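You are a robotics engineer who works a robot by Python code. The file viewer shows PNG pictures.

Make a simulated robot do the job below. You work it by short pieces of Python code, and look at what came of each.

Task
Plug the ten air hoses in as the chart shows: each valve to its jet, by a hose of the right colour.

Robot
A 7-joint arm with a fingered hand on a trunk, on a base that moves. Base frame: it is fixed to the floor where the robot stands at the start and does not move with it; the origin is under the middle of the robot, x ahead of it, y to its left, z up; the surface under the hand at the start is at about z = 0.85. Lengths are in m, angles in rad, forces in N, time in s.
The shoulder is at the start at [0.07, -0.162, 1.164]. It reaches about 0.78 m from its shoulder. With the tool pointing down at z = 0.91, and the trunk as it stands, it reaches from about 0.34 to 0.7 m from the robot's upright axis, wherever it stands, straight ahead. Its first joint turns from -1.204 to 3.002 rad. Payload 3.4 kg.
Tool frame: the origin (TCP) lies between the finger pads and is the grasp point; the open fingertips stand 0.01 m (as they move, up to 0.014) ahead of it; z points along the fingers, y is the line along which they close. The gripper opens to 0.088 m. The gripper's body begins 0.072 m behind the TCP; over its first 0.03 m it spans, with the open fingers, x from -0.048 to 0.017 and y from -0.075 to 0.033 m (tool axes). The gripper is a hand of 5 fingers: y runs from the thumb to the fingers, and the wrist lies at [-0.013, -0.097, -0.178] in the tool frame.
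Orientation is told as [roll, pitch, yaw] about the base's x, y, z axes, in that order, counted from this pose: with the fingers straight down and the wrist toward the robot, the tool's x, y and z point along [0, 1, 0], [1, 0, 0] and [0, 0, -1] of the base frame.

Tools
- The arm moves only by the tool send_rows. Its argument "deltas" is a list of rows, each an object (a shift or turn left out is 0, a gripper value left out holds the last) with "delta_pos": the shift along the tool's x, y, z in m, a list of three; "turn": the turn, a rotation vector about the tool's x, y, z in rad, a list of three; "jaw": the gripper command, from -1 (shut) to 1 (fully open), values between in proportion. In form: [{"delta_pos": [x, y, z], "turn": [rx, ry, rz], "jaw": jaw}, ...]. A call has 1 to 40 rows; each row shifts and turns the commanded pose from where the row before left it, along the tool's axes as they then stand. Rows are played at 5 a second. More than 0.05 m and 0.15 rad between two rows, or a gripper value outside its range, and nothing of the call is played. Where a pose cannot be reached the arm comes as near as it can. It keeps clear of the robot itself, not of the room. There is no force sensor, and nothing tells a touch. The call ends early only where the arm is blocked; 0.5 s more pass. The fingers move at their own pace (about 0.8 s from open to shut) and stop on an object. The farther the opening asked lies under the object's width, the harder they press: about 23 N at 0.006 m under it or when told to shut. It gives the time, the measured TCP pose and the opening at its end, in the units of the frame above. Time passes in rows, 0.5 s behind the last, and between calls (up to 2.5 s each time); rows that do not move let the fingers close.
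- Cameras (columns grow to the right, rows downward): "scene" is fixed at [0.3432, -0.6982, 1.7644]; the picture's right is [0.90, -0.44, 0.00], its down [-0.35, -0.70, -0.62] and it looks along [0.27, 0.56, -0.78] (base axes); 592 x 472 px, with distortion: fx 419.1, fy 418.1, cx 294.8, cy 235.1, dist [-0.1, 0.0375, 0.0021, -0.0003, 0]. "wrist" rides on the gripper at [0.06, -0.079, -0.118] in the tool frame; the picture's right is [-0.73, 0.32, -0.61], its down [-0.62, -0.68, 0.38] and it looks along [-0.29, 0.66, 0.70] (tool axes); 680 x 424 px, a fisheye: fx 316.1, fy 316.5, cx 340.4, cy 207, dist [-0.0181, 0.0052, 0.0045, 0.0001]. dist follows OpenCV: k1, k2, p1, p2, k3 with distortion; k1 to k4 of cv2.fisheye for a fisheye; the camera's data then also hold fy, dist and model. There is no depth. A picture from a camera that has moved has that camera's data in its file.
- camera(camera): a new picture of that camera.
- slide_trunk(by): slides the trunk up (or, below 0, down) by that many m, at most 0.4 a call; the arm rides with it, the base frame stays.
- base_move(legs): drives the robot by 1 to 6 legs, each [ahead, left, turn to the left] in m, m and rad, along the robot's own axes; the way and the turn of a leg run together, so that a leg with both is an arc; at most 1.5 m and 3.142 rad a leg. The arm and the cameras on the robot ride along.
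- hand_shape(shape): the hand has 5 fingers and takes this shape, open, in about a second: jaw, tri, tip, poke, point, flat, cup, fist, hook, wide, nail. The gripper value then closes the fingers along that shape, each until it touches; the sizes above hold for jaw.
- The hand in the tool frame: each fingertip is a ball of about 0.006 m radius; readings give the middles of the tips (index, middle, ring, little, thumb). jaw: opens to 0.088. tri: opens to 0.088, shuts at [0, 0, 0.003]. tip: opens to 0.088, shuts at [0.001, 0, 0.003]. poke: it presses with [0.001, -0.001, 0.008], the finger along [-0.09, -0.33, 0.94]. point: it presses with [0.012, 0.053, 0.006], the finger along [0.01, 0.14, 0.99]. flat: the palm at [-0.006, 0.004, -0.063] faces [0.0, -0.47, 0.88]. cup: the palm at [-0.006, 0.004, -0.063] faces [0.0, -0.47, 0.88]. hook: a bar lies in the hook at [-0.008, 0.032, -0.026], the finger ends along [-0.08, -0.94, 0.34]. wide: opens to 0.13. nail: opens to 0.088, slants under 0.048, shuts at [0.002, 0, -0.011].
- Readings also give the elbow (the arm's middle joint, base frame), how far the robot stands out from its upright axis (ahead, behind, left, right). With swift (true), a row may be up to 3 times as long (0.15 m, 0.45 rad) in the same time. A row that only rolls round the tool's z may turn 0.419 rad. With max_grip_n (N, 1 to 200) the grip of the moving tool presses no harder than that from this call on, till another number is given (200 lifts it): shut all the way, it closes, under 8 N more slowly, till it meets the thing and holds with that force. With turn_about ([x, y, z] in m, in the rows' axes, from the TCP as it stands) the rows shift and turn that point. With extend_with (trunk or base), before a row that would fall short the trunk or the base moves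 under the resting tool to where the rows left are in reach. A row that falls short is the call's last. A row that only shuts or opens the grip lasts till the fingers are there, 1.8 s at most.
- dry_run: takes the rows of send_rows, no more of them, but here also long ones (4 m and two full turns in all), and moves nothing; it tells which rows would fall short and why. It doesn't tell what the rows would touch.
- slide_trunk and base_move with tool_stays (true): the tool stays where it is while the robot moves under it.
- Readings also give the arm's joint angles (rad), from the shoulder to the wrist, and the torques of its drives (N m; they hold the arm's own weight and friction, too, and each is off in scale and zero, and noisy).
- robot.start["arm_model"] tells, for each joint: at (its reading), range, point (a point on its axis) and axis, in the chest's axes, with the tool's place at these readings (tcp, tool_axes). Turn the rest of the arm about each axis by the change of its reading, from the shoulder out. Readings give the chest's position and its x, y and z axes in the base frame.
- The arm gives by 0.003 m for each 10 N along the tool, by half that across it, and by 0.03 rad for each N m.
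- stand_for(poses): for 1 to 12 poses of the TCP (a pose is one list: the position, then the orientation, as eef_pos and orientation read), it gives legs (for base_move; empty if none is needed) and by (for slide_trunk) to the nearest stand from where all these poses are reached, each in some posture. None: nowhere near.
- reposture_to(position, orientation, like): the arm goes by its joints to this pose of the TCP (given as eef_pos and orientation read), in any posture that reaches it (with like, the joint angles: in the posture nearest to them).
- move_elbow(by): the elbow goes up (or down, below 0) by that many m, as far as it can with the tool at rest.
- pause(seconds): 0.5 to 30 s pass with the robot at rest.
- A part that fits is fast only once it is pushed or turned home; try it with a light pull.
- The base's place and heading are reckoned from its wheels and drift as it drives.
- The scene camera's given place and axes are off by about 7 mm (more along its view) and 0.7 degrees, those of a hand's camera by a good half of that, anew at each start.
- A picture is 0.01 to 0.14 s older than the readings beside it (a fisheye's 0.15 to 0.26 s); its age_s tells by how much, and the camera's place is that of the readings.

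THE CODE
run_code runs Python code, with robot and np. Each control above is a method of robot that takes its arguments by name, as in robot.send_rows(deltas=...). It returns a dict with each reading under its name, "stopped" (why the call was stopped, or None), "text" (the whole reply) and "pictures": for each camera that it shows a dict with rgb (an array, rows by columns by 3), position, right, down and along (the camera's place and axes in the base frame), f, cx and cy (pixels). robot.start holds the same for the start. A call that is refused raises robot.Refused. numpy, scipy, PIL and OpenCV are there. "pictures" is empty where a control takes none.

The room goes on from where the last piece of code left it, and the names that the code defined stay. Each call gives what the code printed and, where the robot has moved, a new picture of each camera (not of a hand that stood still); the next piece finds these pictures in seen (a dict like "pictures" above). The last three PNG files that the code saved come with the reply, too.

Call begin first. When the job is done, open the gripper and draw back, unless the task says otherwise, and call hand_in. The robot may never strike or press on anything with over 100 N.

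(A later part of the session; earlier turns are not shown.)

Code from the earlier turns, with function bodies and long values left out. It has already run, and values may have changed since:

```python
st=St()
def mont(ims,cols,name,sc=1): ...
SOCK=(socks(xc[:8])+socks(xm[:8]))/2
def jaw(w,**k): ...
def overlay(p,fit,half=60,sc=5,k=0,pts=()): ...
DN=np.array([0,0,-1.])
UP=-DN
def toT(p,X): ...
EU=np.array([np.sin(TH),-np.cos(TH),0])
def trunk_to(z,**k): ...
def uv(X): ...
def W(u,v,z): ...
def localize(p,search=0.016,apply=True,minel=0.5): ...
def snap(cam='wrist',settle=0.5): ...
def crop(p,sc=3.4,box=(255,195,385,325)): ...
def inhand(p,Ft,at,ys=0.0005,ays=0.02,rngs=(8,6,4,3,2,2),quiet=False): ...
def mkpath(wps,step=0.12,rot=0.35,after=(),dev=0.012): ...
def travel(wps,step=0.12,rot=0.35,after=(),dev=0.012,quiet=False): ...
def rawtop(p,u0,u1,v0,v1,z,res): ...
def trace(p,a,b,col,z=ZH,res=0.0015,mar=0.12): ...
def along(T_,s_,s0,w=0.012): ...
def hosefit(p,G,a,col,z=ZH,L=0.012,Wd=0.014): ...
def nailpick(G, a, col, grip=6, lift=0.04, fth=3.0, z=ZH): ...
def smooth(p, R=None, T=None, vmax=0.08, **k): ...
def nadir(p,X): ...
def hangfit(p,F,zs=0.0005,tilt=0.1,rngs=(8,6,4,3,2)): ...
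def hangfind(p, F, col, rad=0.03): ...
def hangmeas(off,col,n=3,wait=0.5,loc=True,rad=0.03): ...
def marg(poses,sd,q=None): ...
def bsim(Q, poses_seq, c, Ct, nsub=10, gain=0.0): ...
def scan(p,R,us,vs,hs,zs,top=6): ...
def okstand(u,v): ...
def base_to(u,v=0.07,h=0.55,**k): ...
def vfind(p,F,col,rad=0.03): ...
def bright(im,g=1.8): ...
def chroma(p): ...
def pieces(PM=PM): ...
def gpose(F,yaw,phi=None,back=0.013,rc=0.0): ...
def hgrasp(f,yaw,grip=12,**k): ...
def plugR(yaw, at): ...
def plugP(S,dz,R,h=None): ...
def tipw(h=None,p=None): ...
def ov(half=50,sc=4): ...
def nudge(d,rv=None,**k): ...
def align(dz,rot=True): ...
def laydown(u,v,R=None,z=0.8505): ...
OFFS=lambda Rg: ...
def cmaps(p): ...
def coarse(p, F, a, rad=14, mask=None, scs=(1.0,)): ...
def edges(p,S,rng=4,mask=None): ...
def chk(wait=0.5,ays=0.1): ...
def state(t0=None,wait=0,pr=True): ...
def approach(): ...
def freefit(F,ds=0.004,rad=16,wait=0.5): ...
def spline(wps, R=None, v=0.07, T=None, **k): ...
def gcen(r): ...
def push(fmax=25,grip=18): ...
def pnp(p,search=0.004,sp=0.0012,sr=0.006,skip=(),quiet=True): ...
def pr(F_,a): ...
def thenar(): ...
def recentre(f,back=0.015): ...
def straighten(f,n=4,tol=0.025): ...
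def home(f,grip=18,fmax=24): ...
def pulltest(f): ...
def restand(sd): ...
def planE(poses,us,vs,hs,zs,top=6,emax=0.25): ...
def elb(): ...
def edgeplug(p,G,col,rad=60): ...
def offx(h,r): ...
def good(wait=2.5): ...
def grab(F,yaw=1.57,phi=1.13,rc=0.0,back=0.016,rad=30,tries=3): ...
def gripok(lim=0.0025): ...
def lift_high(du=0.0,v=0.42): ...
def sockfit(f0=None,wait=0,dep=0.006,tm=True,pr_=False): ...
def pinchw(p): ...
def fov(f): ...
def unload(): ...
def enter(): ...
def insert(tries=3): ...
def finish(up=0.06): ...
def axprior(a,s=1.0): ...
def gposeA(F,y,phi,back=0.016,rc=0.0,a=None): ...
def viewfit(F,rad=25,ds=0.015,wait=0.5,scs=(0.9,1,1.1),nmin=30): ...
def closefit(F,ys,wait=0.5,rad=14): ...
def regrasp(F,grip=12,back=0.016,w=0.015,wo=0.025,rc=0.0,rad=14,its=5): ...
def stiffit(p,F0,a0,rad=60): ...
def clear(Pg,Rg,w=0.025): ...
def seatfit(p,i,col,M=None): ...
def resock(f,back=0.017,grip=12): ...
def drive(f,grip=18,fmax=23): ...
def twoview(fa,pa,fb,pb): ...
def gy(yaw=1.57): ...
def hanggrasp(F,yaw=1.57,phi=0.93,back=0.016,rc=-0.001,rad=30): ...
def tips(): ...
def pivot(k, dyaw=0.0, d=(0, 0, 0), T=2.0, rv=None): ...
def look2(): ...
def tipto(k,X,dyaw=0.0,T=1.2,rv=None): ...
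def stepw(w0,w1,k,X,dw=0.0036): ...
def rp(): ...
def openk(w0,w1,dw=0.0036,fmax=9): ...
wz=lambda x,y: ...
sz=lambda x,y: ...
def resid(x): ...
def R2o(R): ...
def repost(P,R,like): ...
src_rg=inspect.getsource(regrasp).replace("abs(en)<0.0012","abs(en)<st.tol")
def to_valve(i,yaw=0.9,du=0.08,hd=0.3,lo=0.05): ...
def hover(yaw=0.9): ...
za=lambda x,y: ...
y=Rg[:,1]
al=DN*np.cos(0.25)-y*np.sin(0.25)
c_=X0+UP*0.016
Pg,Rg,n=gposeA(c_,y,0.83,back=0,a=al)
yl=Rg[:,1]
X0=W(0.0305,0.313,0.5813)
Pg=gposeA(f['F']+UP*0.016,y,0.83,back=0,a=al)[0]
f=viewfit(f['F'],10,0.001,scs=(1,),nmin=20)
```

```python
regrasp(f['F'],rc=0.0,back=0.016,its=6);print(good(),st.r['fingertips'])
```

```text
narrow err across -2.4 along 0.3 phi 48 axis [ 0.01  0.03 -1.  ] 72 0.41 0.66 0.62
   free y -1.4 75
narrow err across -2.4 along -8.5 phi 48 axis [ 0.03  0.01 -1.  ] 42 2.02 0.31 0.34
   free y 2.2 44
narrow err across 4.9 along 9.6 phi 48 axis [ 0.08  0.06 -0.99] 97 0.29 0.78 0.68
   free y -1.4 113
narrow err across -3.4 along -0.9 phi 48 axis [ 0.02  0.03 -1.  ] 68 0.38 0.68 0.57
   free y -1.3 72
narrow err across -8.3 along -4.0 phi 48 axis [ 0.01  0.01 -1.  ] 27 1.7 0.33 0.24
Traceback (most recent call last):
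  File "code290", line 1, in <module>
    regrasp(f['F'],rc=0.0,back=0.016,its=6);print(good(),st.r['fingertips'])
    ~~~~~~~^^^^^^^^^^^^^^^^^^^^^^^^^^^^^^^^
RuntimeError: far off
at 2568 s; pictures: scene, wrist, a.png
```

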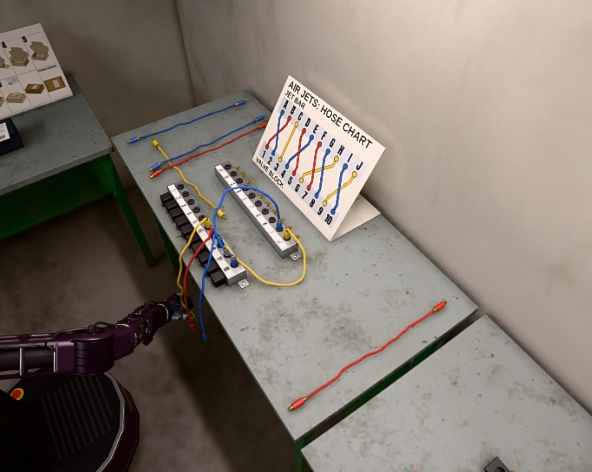

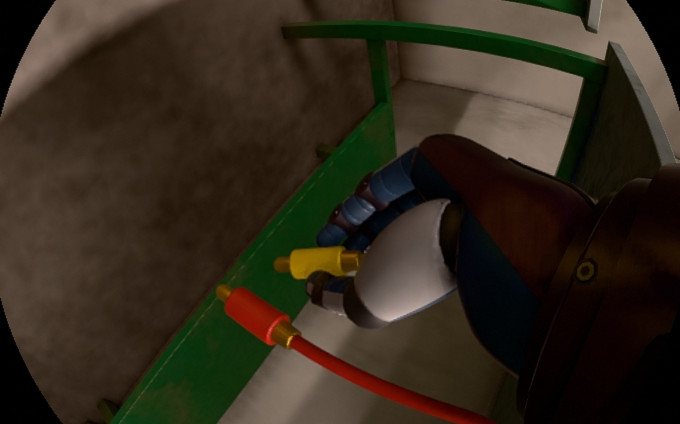

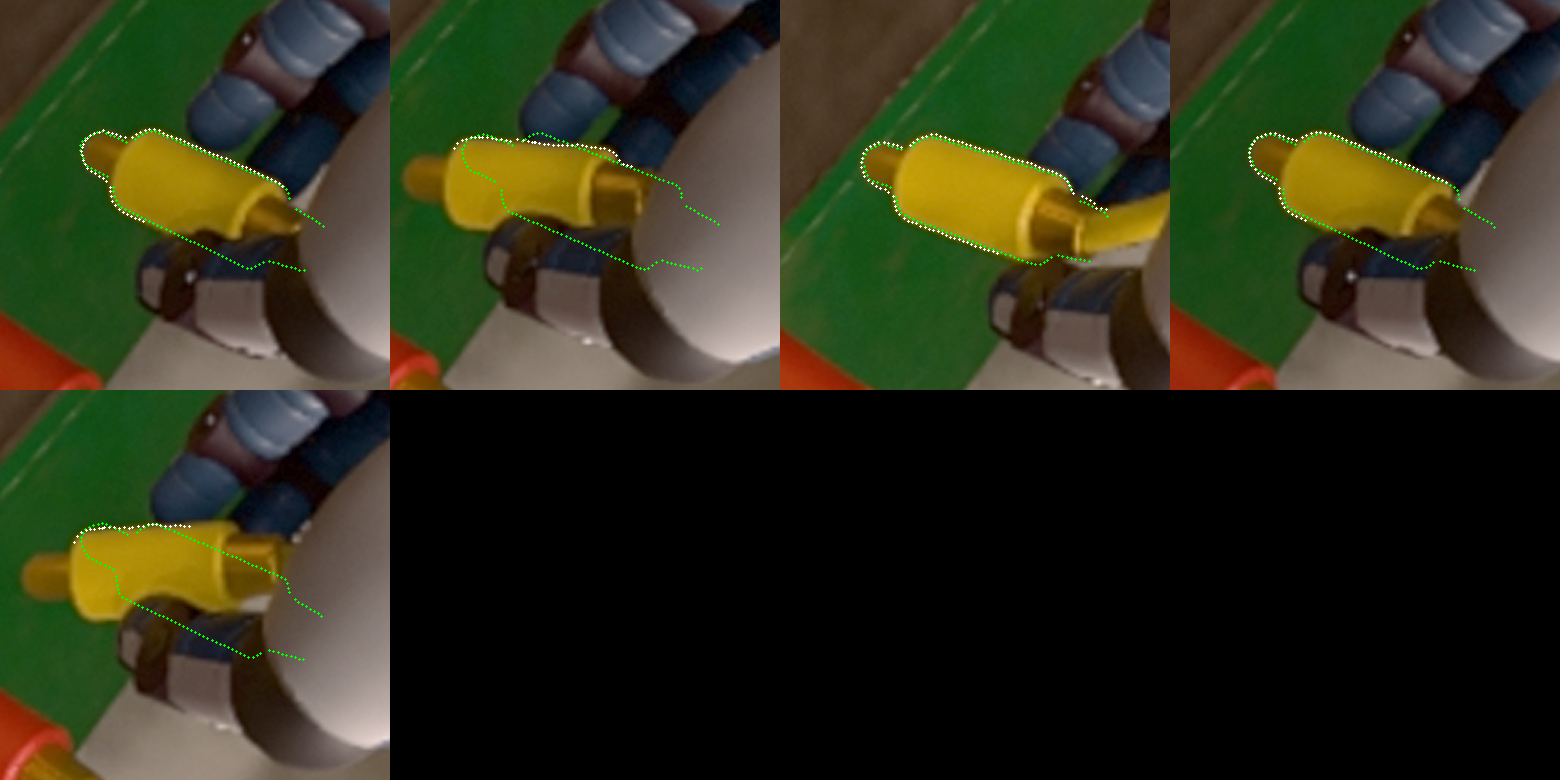

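```python
def closecheck(phi=0.9,grip=12):
    at=np.array([np.cos(phi),0,np.sin(phi)]);Ft=np.array([0,0,0.003])+at*0.017
    p=snap(settle=0);h=inhand(p,Ft,at,ays=0.1,rngs=(8,6,5,4,3,3));i0=bright(overlay(p,h,65,4),1.4)
    jaw(0.0,max_grip_n=grip);p=snap(settle=0.8);st.h=inhand(p,h['Ft'],h['at'],ays=0.1,rngs=(6,5,4,3,3));st.hp=p
    r=good();mont([i0,bright(overlay(st.hp,st.h,65,4),1.4)],2,'a.png');print(np.array(st.r['fingertips'])[[0,1,4]].tolist());return r
closecheck()
```

```text
inhand tip [14.2 -3.3 30.1] ay -0.176 phi 58.5 back 19.5 off [-1.6 -0.2  0.9] n 78 rms 0.37 w 0.016
inhand tip [13.7 -4.  29.5] ay -0.225 phi 60.5 back 19.7 off [-0.1 -0.2 -0. ] n 83 rms 0.34 w 0.011
inhand tip [12.5 -4.1 30.4] ay -0.206 phi 63.4 back 19.4 off [-0.1 -0.2  0. ] n 80 rms 0.47 w 0.0087
GOOD off -0.1 -0.1 dy 0.0 w 0.0087
[[0.0058, 0.0117, 0.0036], [-0.0088, 0.0117, 0.0029], [-0.0011, -0.0085, 0.002]]
at 2572 s; pictures: scene, wrist, a.png
```

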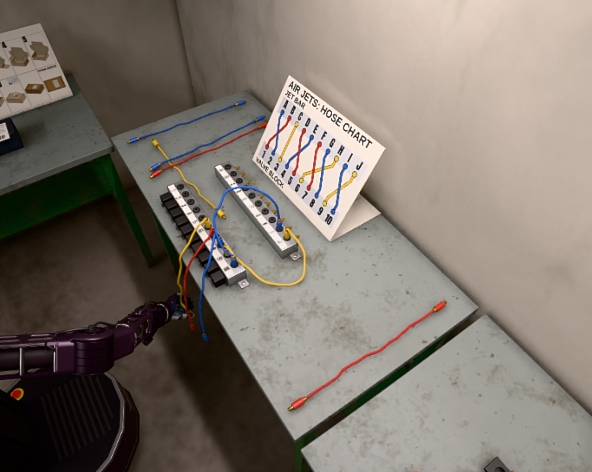

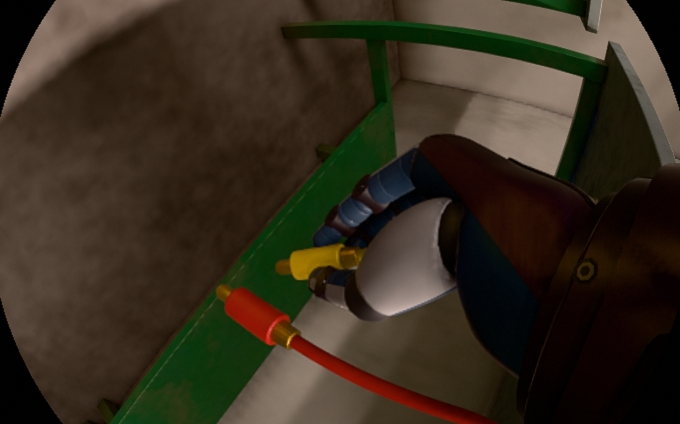

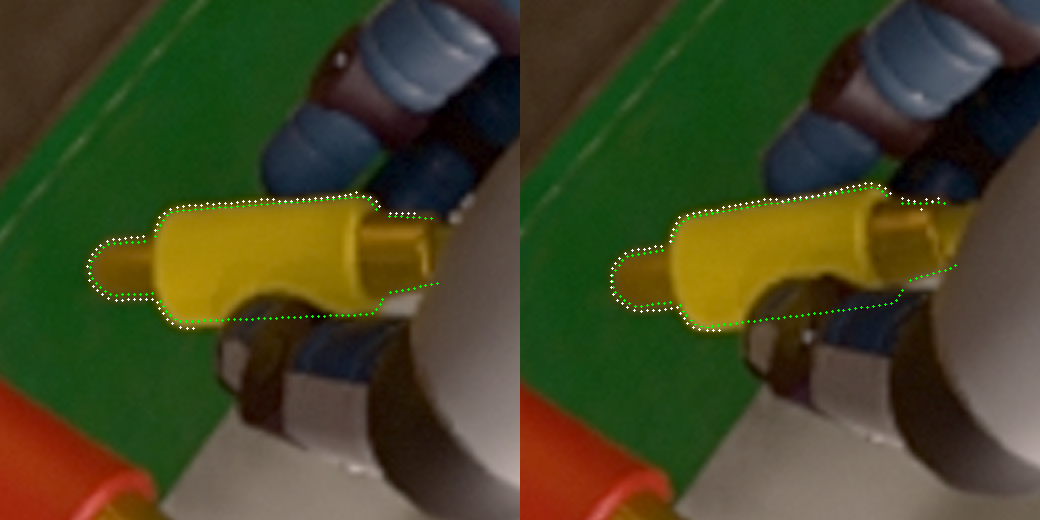

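```python
jaw(0.025);smooth(st.p+DN*0.003,T=1.2);st.r=robot.pause(seconds=2.0)
f=viewfit(X0,10,0.001,scs=(1,),nmin=20);print('tool',np.round(toT(f['p'],f['F']+UP*0.016)*1000,1))
jaw(0.015);st.r=robot.pause(seconds=0.8)
closecheck()
```

```text
view [0.0289 0.3202 0.5941] axis [ 0.  0. -1.] n 27 2.24 bias 0.27 sc 0.26
Traceback (most recent call last):
  File "code292", line 2, in <module>
    f=viewfit(X0,10,0.001,scs=(1,),nmin=20);print('tool',np.round(toT(f['p'],f['F']+UP*0.016)*1000,1))
  File "code184", line 12, in viewfit
    if f['n']<nmin or sc_<0.3: mont([bright(overlay(p,f,90,3),1.4)],1,'a.png');raise RuntimeError('plug not seen')
                                                                               ^^^^^^^^^^^^^^^^^^^^^^^^^^^^^^^^^^^
RuntimeError: plug not seen
at 2577 s; pictures: scene, wrist, a.png
```

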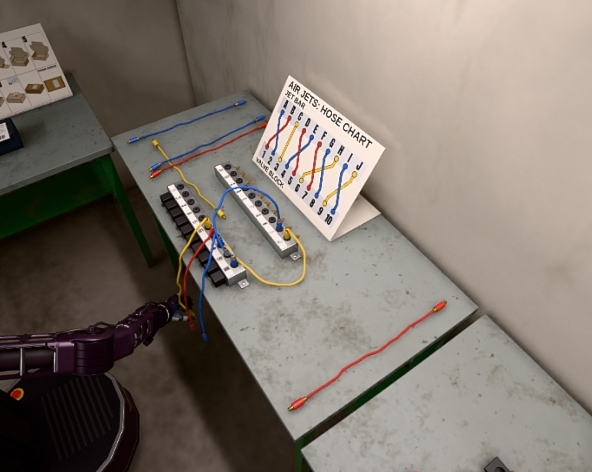

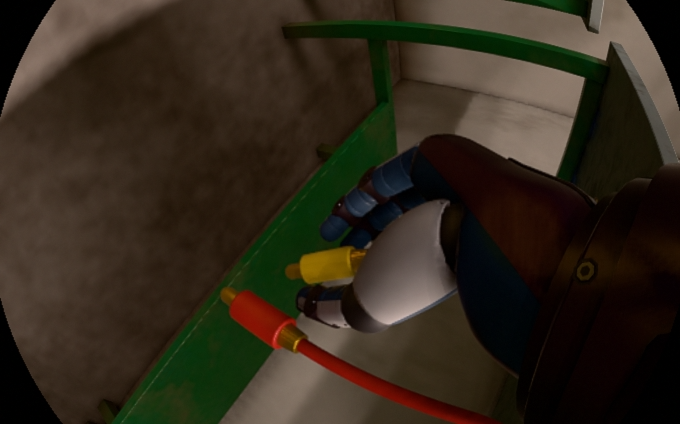

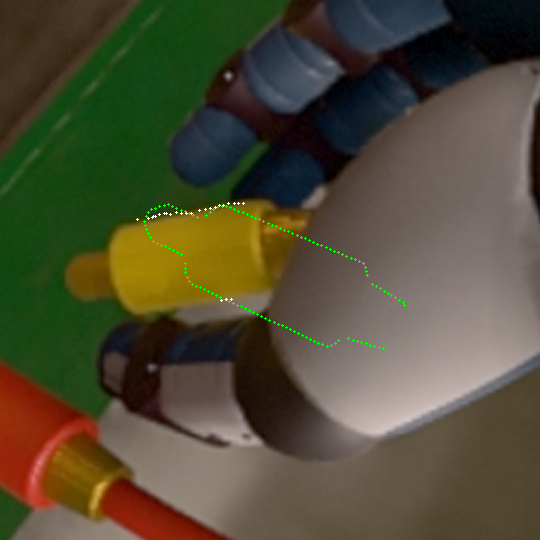

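```python
p=snap(settle=0);at=np.array([0.45,-0.35,0.82]);at/=np.linalg.norm(at)
st.ax=p['fR']@at;st.axs=0.2;F0=p['fp']+p['fR']@(np.array([-0.002,0.002,0.003])+at*0.016)
fa=viewfit(F0,16,0.01,wait=0,scs=(1,1.05))
smooth(st.p+n*0.04+UP*0.04+y*0.01,T=2);st.ax=fa['a']
smooth(st.p-y*0.035+UP*0.02+n*0.01,T=2);fb=viewfit(fa['F'],25,0.01,wait=1.0)
smooth(st.p+y*0.07,T=2);fc=viewfit(fb['F'],25,0.01,wait=0.5)
g=twoview(fb,fb['p'],fc,fc['p'])
mont([bright(overlay(f['p'],f,65,3),1.4) for f in (fa,fb,fc)],3,'a.png')
```

```text
view [0.0388 0.3208 0.5844] axis [ 0.44  0.28 -0.85] n 70 0.24 bias 0.54 sc 0.66
view [0.0484 0.3063 0.6192] axis [ 0.11  0.54 -0.83] n 49 0.2 bias 0.5 sc 0.57
view [0.0227 0.3294 0.6139] axis [ 0.45  0.22 -0.86] n 46 0.55 bias 0.11 sc 0.23
Traceback (most recent call last):
  File "code293", line 6, in <module>
    smooth(st.p+y*0.07,T=2);fc=viewfit(fb['F'],25,0.01,wait=0.5)
                               ~~~~~~~^^^^^^^^^^^^^^^^^^^^^^^^^^
  File "code184", line 12, in viewfit
    if f['n']<nmin or sc_<0.3: mont([bright(overlay(p,f,90,3),1.4)],1,'a.png');raise RuntimeError('plug not seen')
                                                                               ^^^^^^^^^^^^^^^^^^^^^^^^^^^^^^^^^^^
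RuntimeError: plug not seen
at 2586 s; pictures: scene, wrist, a.png
```

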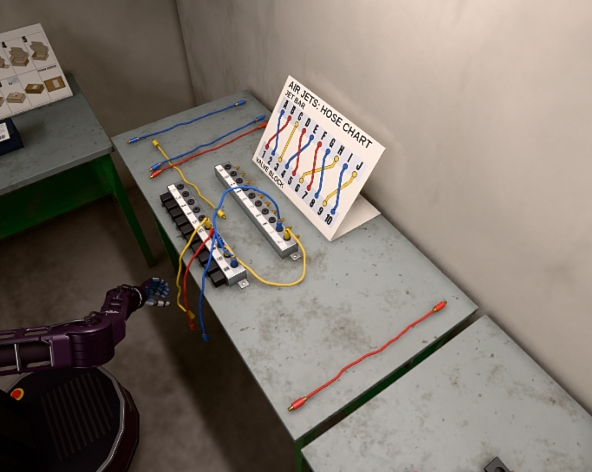

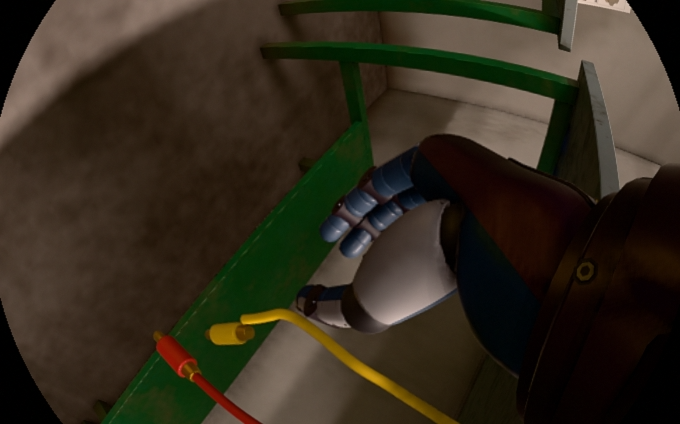

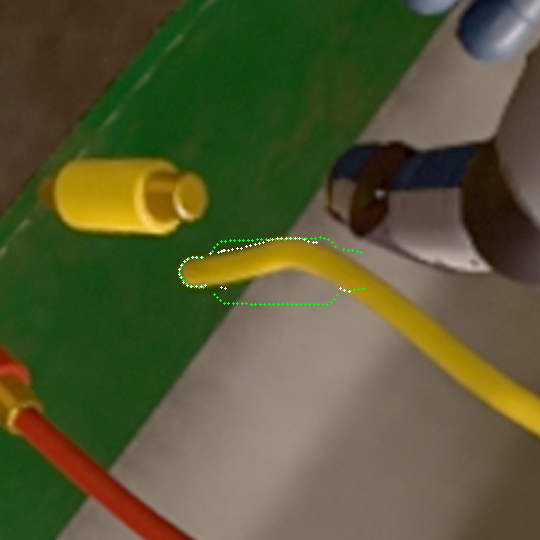

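```python
ims=[]
for k in range(3):
    p=snap(settle=1.5);ims.append(bright(crop(p,4,(180,280,310,390)),1.5))
mont(ims,3,'a.png')
```

```text
at 2592 s; pictures: scene, wrist, a.png
```

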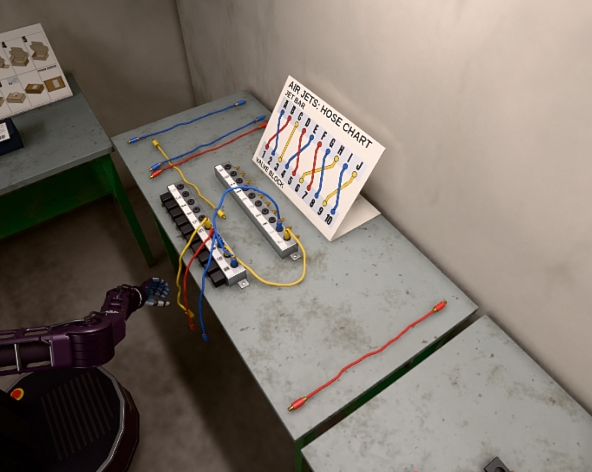

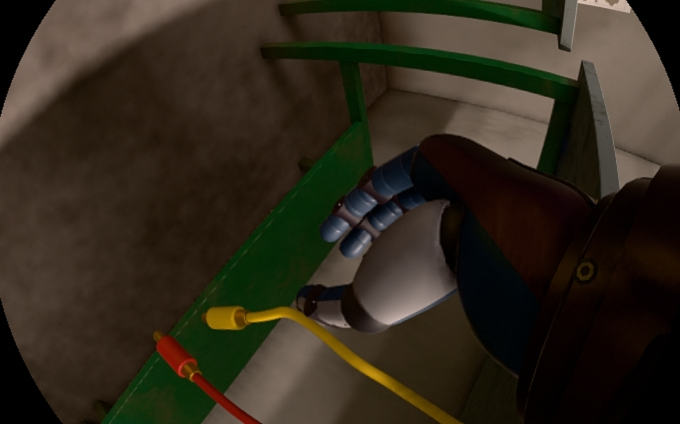

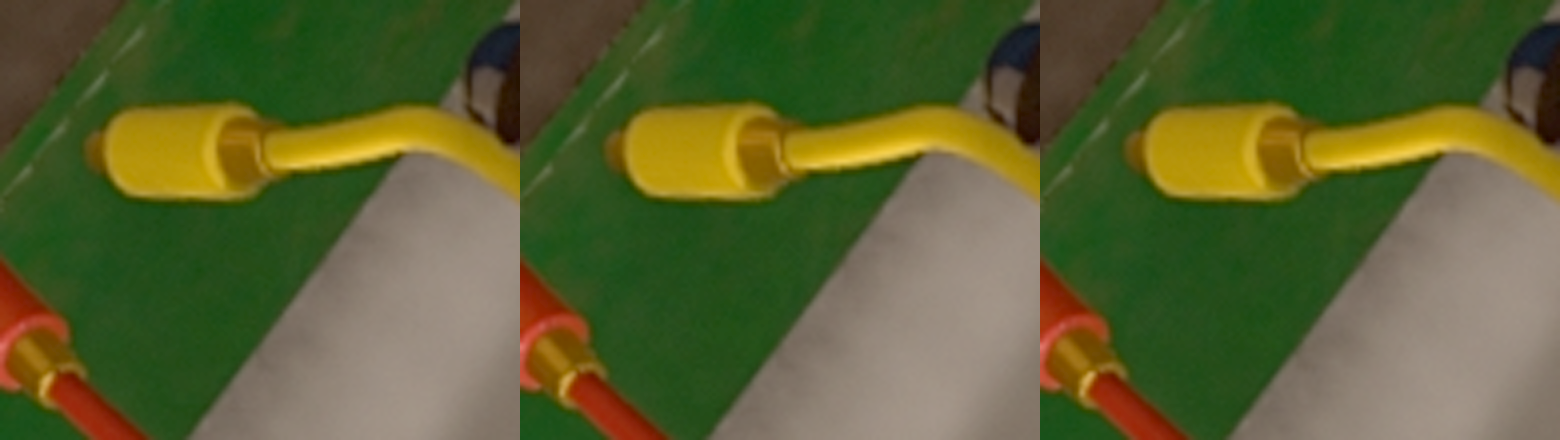

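```python
st.ax=fa['a'];st.axs=0.15
fc=viewfit(fa['F'],25,0.006,wait=0)
smooth(st.p-y*0.075-UP*0.015+n*0.01,T=2.4);fb=viewfit(fc['F'],20,0.006,wait=2.0)
g=twoview(fb,fb['p'],fc,fc['p'])
mont([bright(overlay(f['p'],dict(F=g['F'],a=g['a']),65,3),1.4) for f in (fb,fc)],3,'a.png')
```

```text
view [0.0379 0.3138 0.5894] axis [ 0.4   0.34 -0.85] n 70 0.16 bias 0.47 sc 0.76
view [0.0406 0.3152 0.5883] axis [ 0.39  0.35 -0.85] n 77 0.27 bias 0.42 sc 0.77
two views [0.0377 0.3232 0.5829] [ 0.43  0.3  -0.85] 143 0.43 [0.6 0.6]
at 2597 s; pictures: scene, wrist, a.png
```

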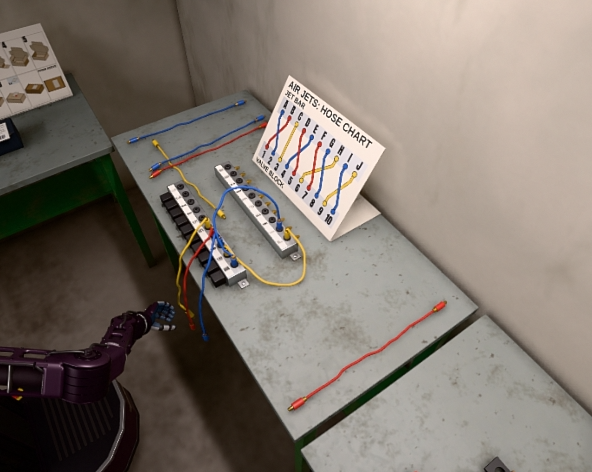

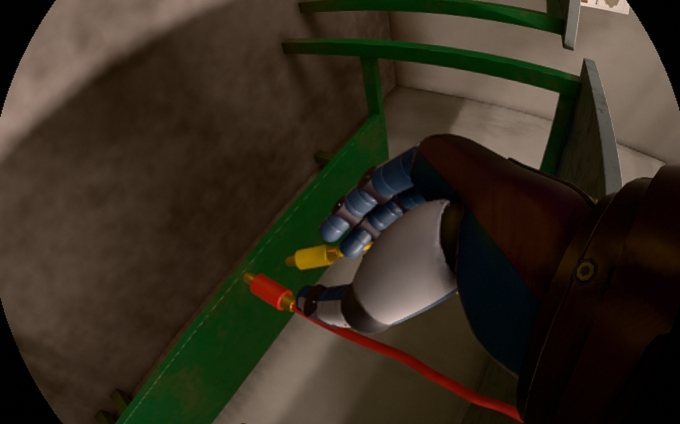

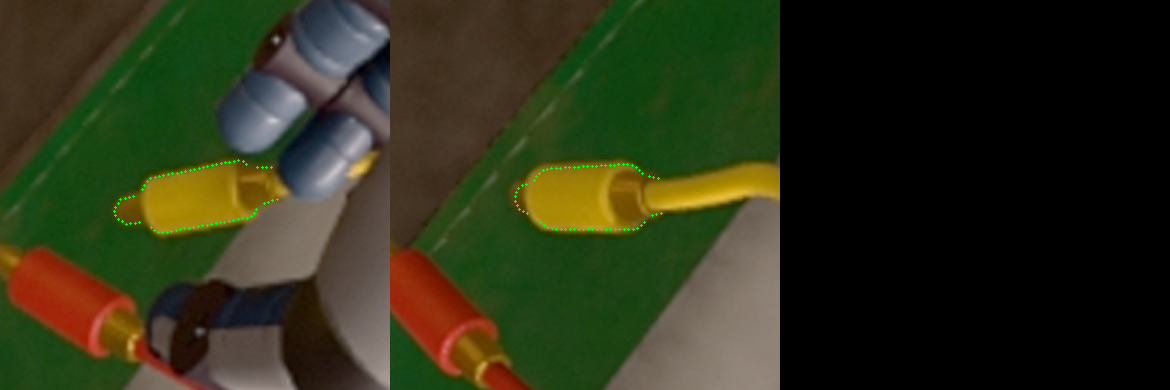

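```python
st.ax=g['a'];st.axs=0.05;X0=g['F']*0.7+0.3*fb['F']
Pg,Rg,n=gposeA(X0,y,1.02);yl=Rg[:,1]
smooth(Pg+n*0.05-st.ax*0.02,Rg,T=2.6)
spline([Pg+n*0.03-st.ax*0.005,Pg+n*0.004],T=2.4)
f=viewfit(X0,14,0.002,scs=(1,),nmin=20,wait=1.0);mont([bright(overlay(f['p'],f,70,4),1.6)],1,'b.png')
Pg=gposeA(f['F'],y,1.02)[0];smooth(Pg-(f['p']['fp']-st.p)*0.7,T=1.2);jaw(0.025)
regrasp(f['F'],rc=0.0,back=0.0165,its=6);print(good(),st.r['fingertips'])
```

```text
view [0.0378 0.3197 0.5835] axis [ 0.44  0.27 -0.86] n 62 0.28 bias 0.46 sc 0.59
narrow err across -2.5 along 0.4 phi 57 axis [ 0.48  0.26 -0.84] 73 0.36 0.46 0.59
   free y 1.6 75
narrow err across 3.3 along -1.8 phi 57 axis [ 0.44  0.26 -0.86] 80 0.25 0.56 0.8
   free y -1.7 95
narrow err across -1.1 along 0.2 phi 58 axis [ 0.45  0.29 -0.85] 72 0.22 0.37 0.65
   free y 2.2 101
narrow err across -1.6 along 0.7 phi 57 axis [ 0.46  0.27 -0.85] 75 0.25 0.48 0.63
   free y 0.2 74
narrow err across 1.0 along -0.0 phi 57 axis [ 0.42  0.27 -0.87] 74 0.18 0.54 0.69
   free y -2.4 79
narrow err across 1.4 along -0.8 phi 57 axis [ 0.44  0.27 -0.85] 75 0.22 0.52 0.73
   free y -0.7 92
Traceback (most recent call last):
  File "code296", line 7, in <module>
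    regrasp(f['F'],rc=0.0,back=0.0165,its=6);print(good(),st.r['fingertips'])
    ~~~~~~~^^^^^^^^^^^^^^^^^^^^^^^^^^^^^^^^^
RuntimeError: not centred
at 2637 s; pictures: scene, wrist, b.png, a.png
```

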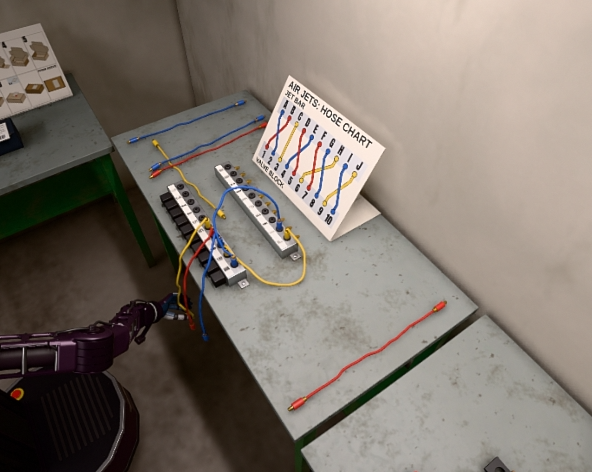

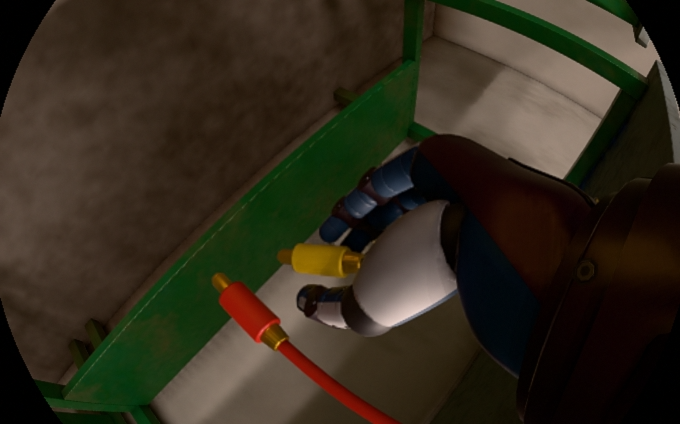

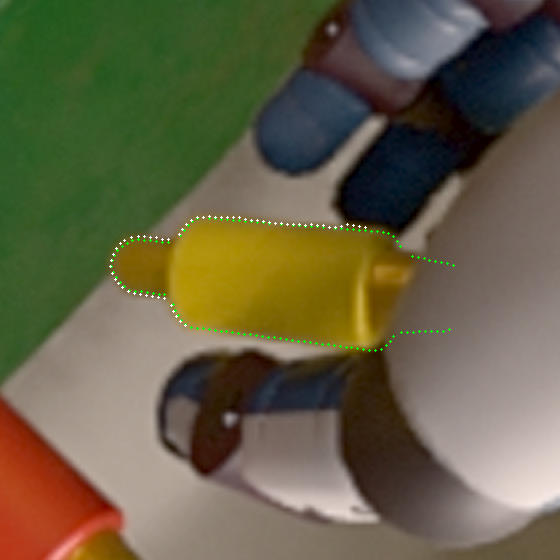

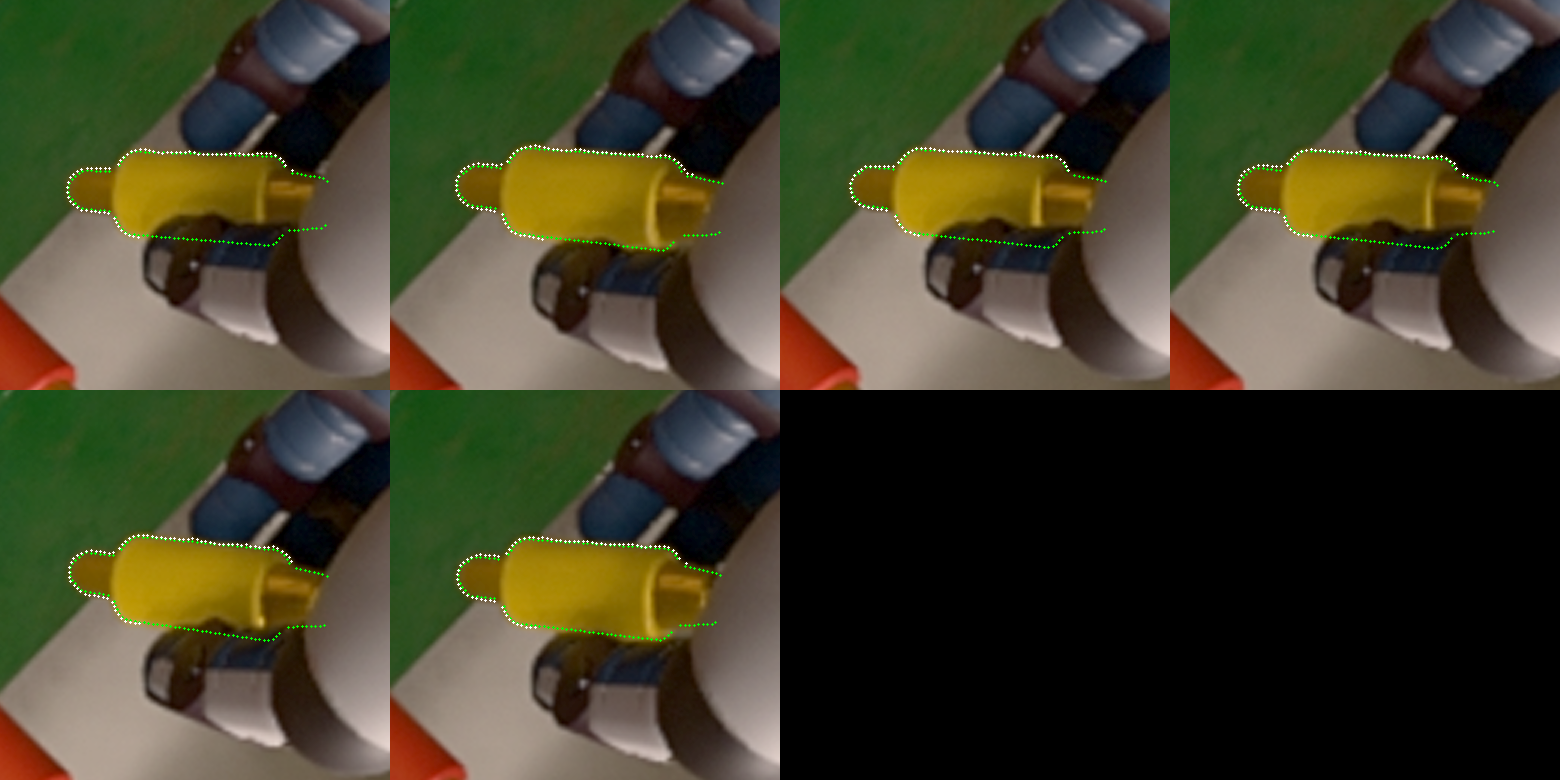

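```python
src_rg=src_rg.replace("smooth(st.p+d+p['fR'][:,1]*np.clip(dy,-0.006,0.006),T=1.0)","smooth(st.p+d*(0.6 if np.linalg.norm(d)<0.003 else 0.85)+p['fR'][:,1]*np.clip(dy*0.6,-0.005,0.005),T=1.0)")
exec(src_rg);st.tol=0.0008
st.r=robot.pause(seconds=3);jaw(0.015);st.r=robot.pause(seconds=0.8);closecheck(1.0)
```

```text
inhand tip [15.  -1.4 28. ] ay -0.066 phi 56.9 back 17.7 off [-0.7 -0.1  0.5] n 74 rms 0.21 w 0.0148
inhand tip [14.3 -0.4 28.9] ay -0.095 phi 57.6 back 18.5 off [-0.9 -0.1  0.6] n 78 rms 0.24 w 0.0106
inhand tip [14.3 -0.4 28.9] ay -0.095 phi 57.7 back 18.5 off [-0.9 -0.1  0.6] n 78 rms 0.21 w 0.0106
POOR off -1.1 -1.1 dy 1.3 w 0.0106
[[0.0048, 0.0124, 0.0031], [-0.0098, 0.0111, 0.0029], [0.0001, -0.0086, 0.0018]]
at 2646 s; pictures: scene, wrist, a.png
```

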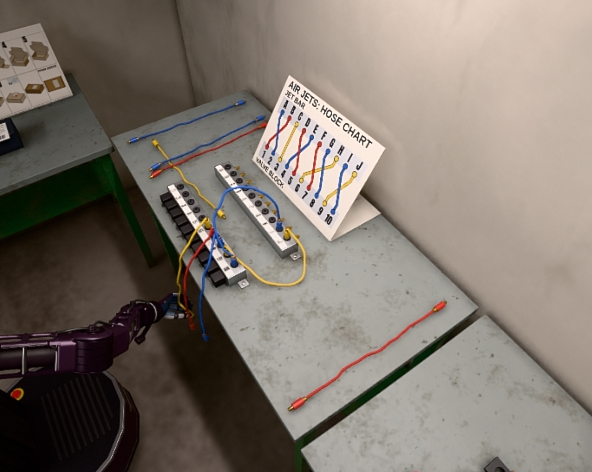

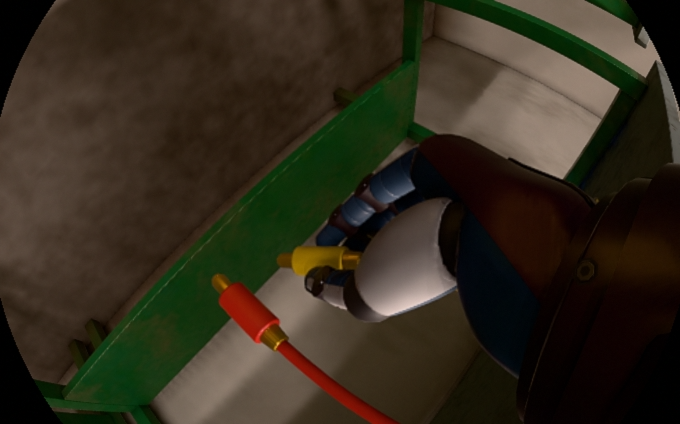

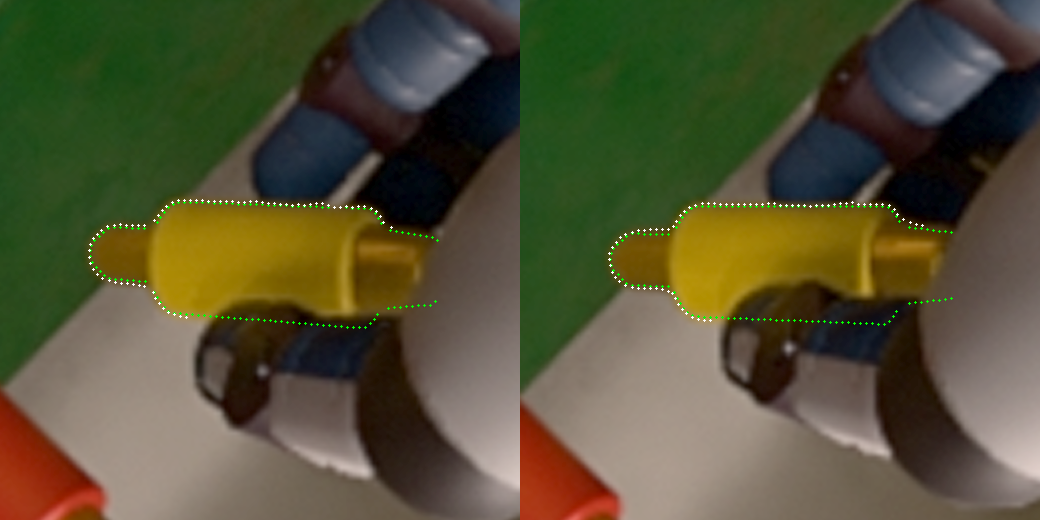

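```python
st.ax=DN.copy();st.axs=0.01
R=plugR(1.1,st.h['at'])
spline([W(0.015,0.28,0.635),W(-0.01,0.245,0.70),W(-0.035,0.235,0.76)],R,v=0.05);gripok()
trunk_to(1.30);gripok();print(uv(st.p),st.r['joint angles'])
```

```text
inhand tip [12.  -1.  29.9] ay -0.113 phi 64.4 back 18.0 off [-0.4 -0.   0.2] n 74 rms 0.26 w 0.0089
inhand tip [11.8 -0.3 30. ] ay -0.083 phi 64.4 back 18.0 off [-0.5 -0.1  0.3] n 69 rms 0.31 w 0.009
[-0.0316  0.2359  0.9977] [1.375, 0.593, -1.909, 2.014, 0.239, -0.922, 0.74]
at 2654 s; pictures: scene, wrist
```

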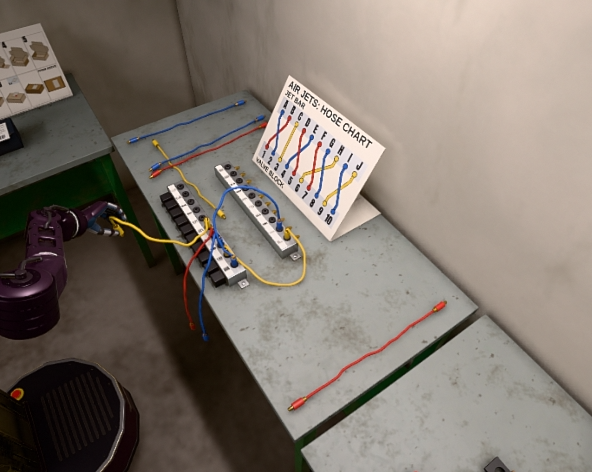

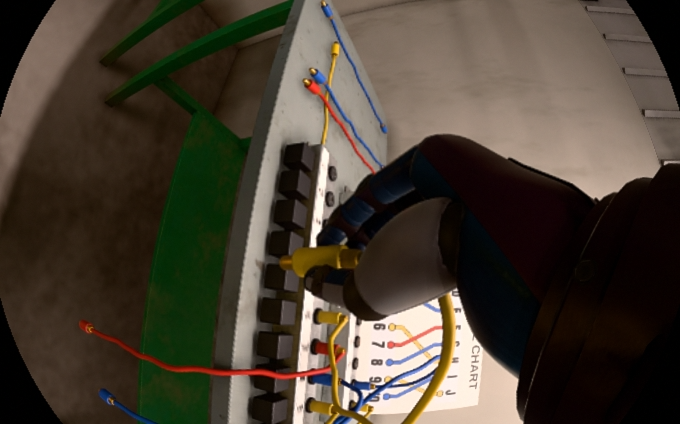

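```python
R=plugR(0.85,st.h['at'])
spline([W(-0.06,0.30,1.07),W(-0.08,0.42,1.10)],R,v=0.06);gripok()
base_to(0.02,-0.06,0.25,tool_stays=True);print(st.r['joint angles'],elb())
h=chk(0.5);localize(st.hp,search=0.018,minel=0.35)
```

```text
inhand tip [10.8 -0.2 30.4] ay -0.081 phi 65.4 back 17.9 off [-1.1 -0.1  0.5] n 66 rms 0.33 w 0.009
base u,v,h [ 0.019 -0.057  0.257] stop None
[1.635, 0.339, -1.782, 2.073, 0.674, -1.363, 1.045] [0.209 0.335 1.312]
inhand tip [10.6 -0.2 30.5] ay -0.083 phi 66.0 back 17.9 off [-1.  -0.1  0.4] n 68 rms 0.3 w 0.0093
localize n 13 shift mm [1.509  2.3951] rot 0.0055 rms mm 0.23
at 2665 s; pictures: scene, wrist
```

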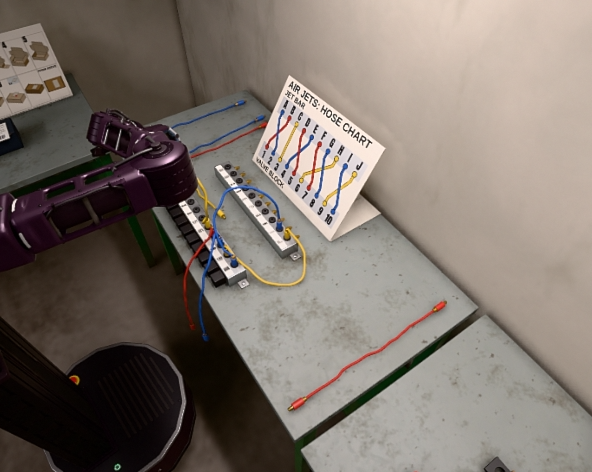

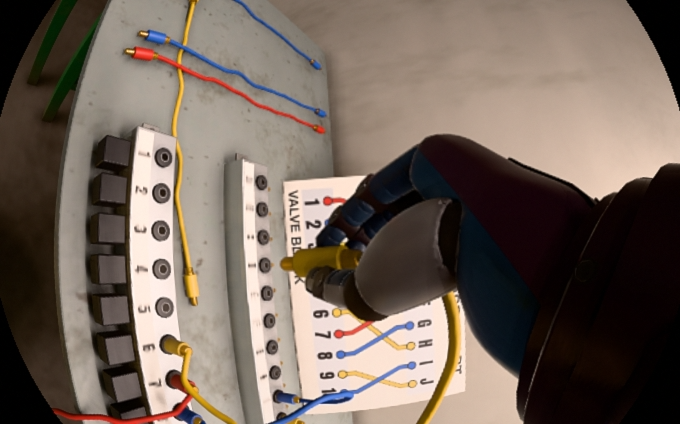

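```python
S=SOCK[st.si];R=plugR(0.6,st.h['at']);P=plugP(S,0.05,R)
spline([W(-0.06,0.53,1.07),P-EU*0.04],R,v=0.05);gripok()
localize(st.hp,search=0.008,minel=0.3);state();print(st.r['joint angles'],elb())
```

```text
inhand tip [10.6 -1.  30.6] ay -0.11 phi 67.6 back 18.3 off [-0.6  0.   0.3] n 69 rms 0.46 w 0.0091
localize n 7 shift mm [-1.6182  3.6119] rot 0.0059 rms mm 0.55
tip [-42.   -0.9  50.8] a [ 0.04 -0.  ] tt [10.6 -1.1 30.6] phi 68 F [0. 0. 0.] z 83.0 w 0.0091 n 68 0.4
[1.438, 0.38, -1.955, 1.264, 0.621, -0.777, 0.897] [0.225 0.335 1.247]
at 2670 s; pictures: scene, wrist
```

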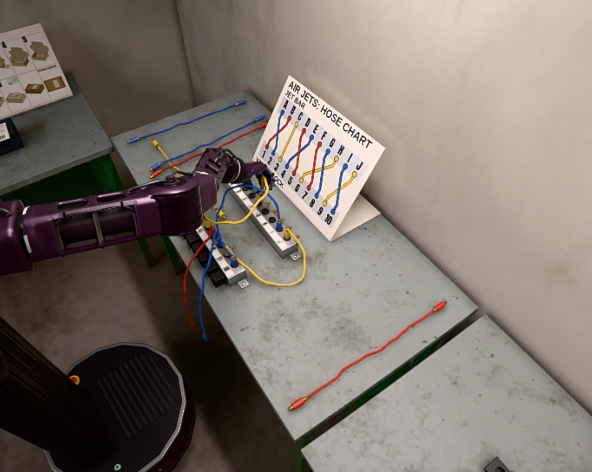

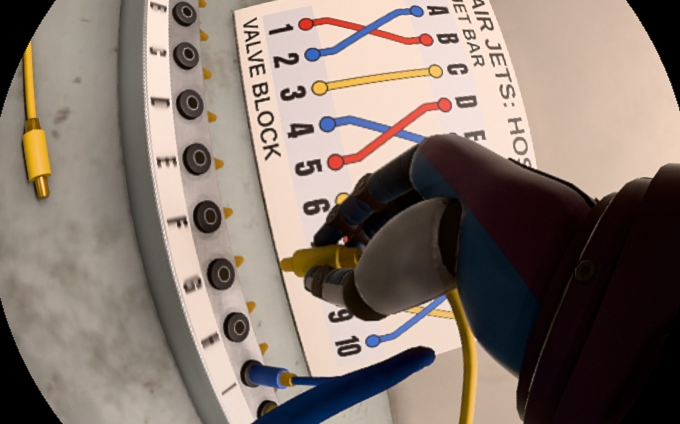

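```python
hover(0.55)
```

```text
tip [ 4.   1.1 18.7] a [0.05 0.  ] tt [ 9.8 -1.3 30.2] phi 70 F [0. 0. 0.] z 50.2 w 0.0098 n 73 0.39
[1.351, 0.473, -1.92, 1.25, 0.518, -0.71, 0.951] 0.5 [[0.006, 0.0124, 0.0046], [-0.0095, 0.0099, 0.0028], [-0.0001, -0.0082, 0.0009]]
at 2673 s; pictures: scene, wrist, a.png
```

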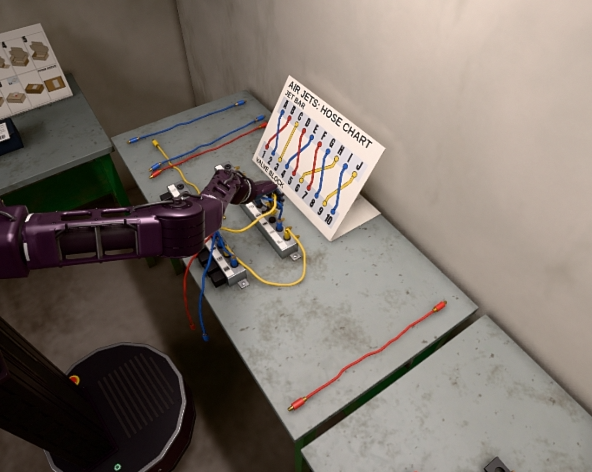

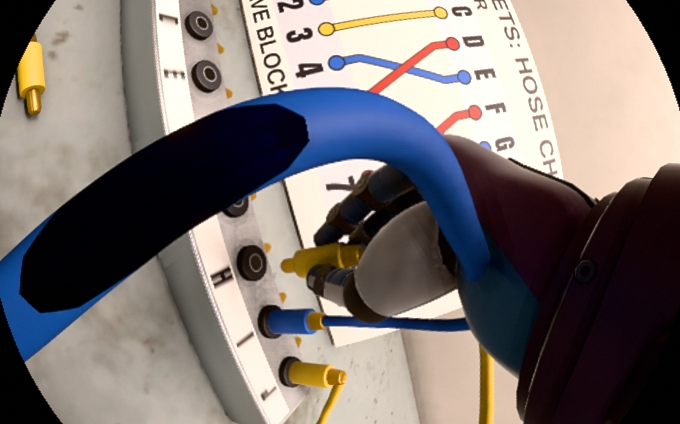

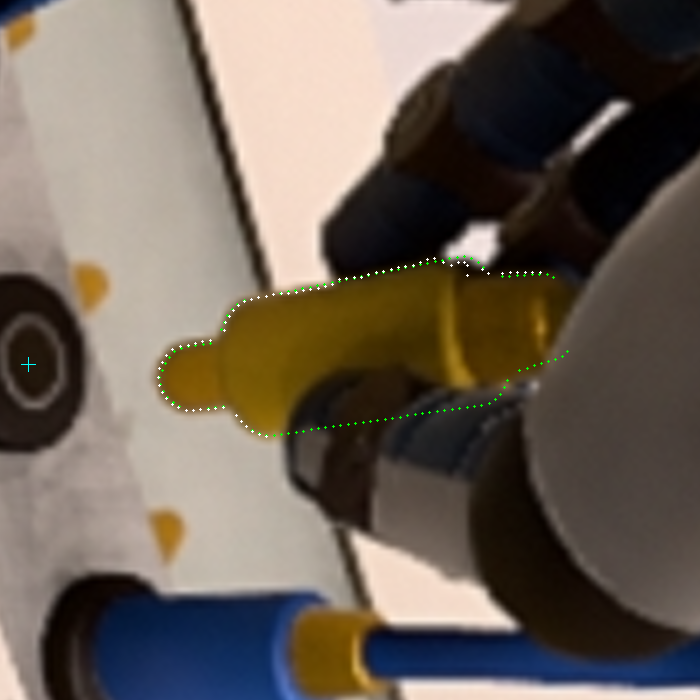

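```python
R=plugR(0.2,st.h['at']);smooth(plugP(S,0.022,R)-EU*0.002,R,T=2.6);state(wait=0.8);print(st.npnp,st.r['joint angles'],round(offx(st.h,st.r)*1000,1),np.array(st.r['fingertips'])[[0,1,4]].tolist())
```

```text
tip [ 2.1  0.9 22. ] a [ 0.02 -0.  ] tt [ 9.4 -1.5 30.2] phi 71 F [0. 0. 0.] z 53.5 w 0.0098 n 73 0.38
4 [1.323, 0.379, -1.855, 1.185, 0.524, -0.991, 1.183] 0.5 [[0.006, 0.0124, 0.0046], [-0.0095, 0.0099, 0.0028], [-0.0001, -0.0082, 0.0009]]
at 2677 s; pictures: scene, wrist
```

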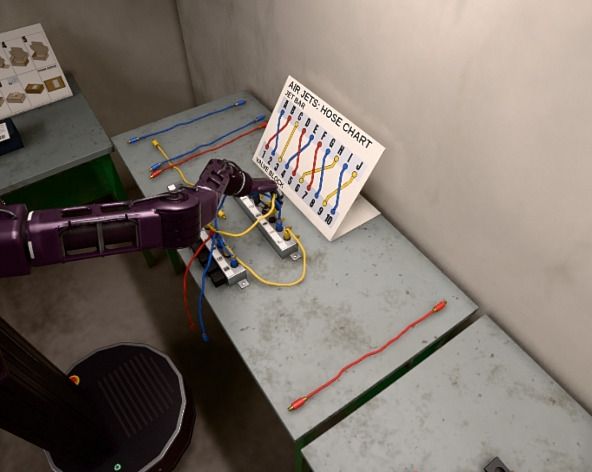

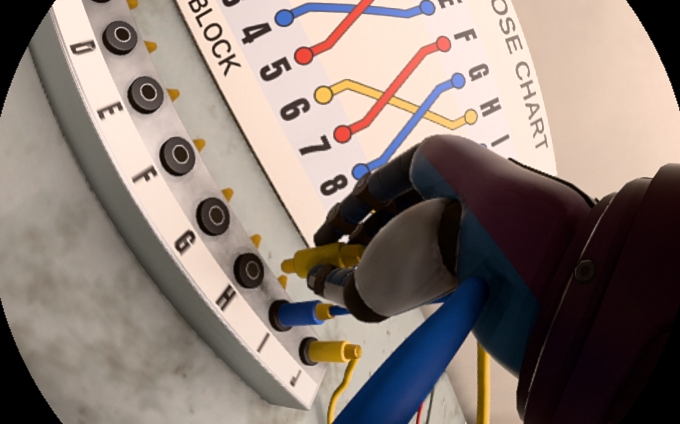

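```python
ok=insert();print(ok,np.array(st.r['fingertips'])[[0,1,4]].tolist())
```

```text
tip [-0.5  0.1  7.6] a [-0.   -0.02] tt [ 9.6 -2.3 29.8] phi 70 F [0. 0. 0.] z 38.9 w 0.0098 n 72 0.41
tip [ 0.1 -1.6  3.7] a [-0.01 -0.03] tt [ 9.8 -2.7 29.2] phi 69 F [0. 0. 0.] z 34.6 w 0.0098 n 70 0.39
tip [ 0.4 -1.2  2.9] a [-0.01 -0.02] tt [ 9.7 -2.6 29.5] phi 70 F [0. 0. 0.] z 34.0 w 0.0098 n 73 0.42
tip [-0.7  0.9  2.8] a [-0.01 -0.02] tt [ 9.6 -2.6 29.5] phi 70 F [0. 0. 0.] z 33.8 w 0.0098 n 72 0.38
in dep/dz/F -0.5/-1.3/0.7 2.4/0.5/0.9 3.0/1.9/2.4 4.7/3.0/4.2 6.4/4.4/5.3 tip [ 3.4  5.2 -6.4]
pnp: none
home dep/F/zp/tilt/e 4.0/3/25.1/0.06/4.0 5.9/6/23.4/0.01/2.5 6.0/6/23.3/0.00/1.4 6.8/10/22.8/0.01/1.3 8.3/12/21.1/0.01/0.8 8.5/13/20.7/0.01/0.1 8.5/11/16.3/0.00/0.4 12.5/11/16.5/0.01/3.5 12.5/14/16.1/0.00/0.7 12.5/16/15.5/0.00/0.8
True [[0.0052, 0.0139, 0.0046], [-0.0103, 0.0111, 0.0037], [0.0003, -0.0057, 0.0011]]
at 2692 s; pictures: scene, wrist, a.png
```

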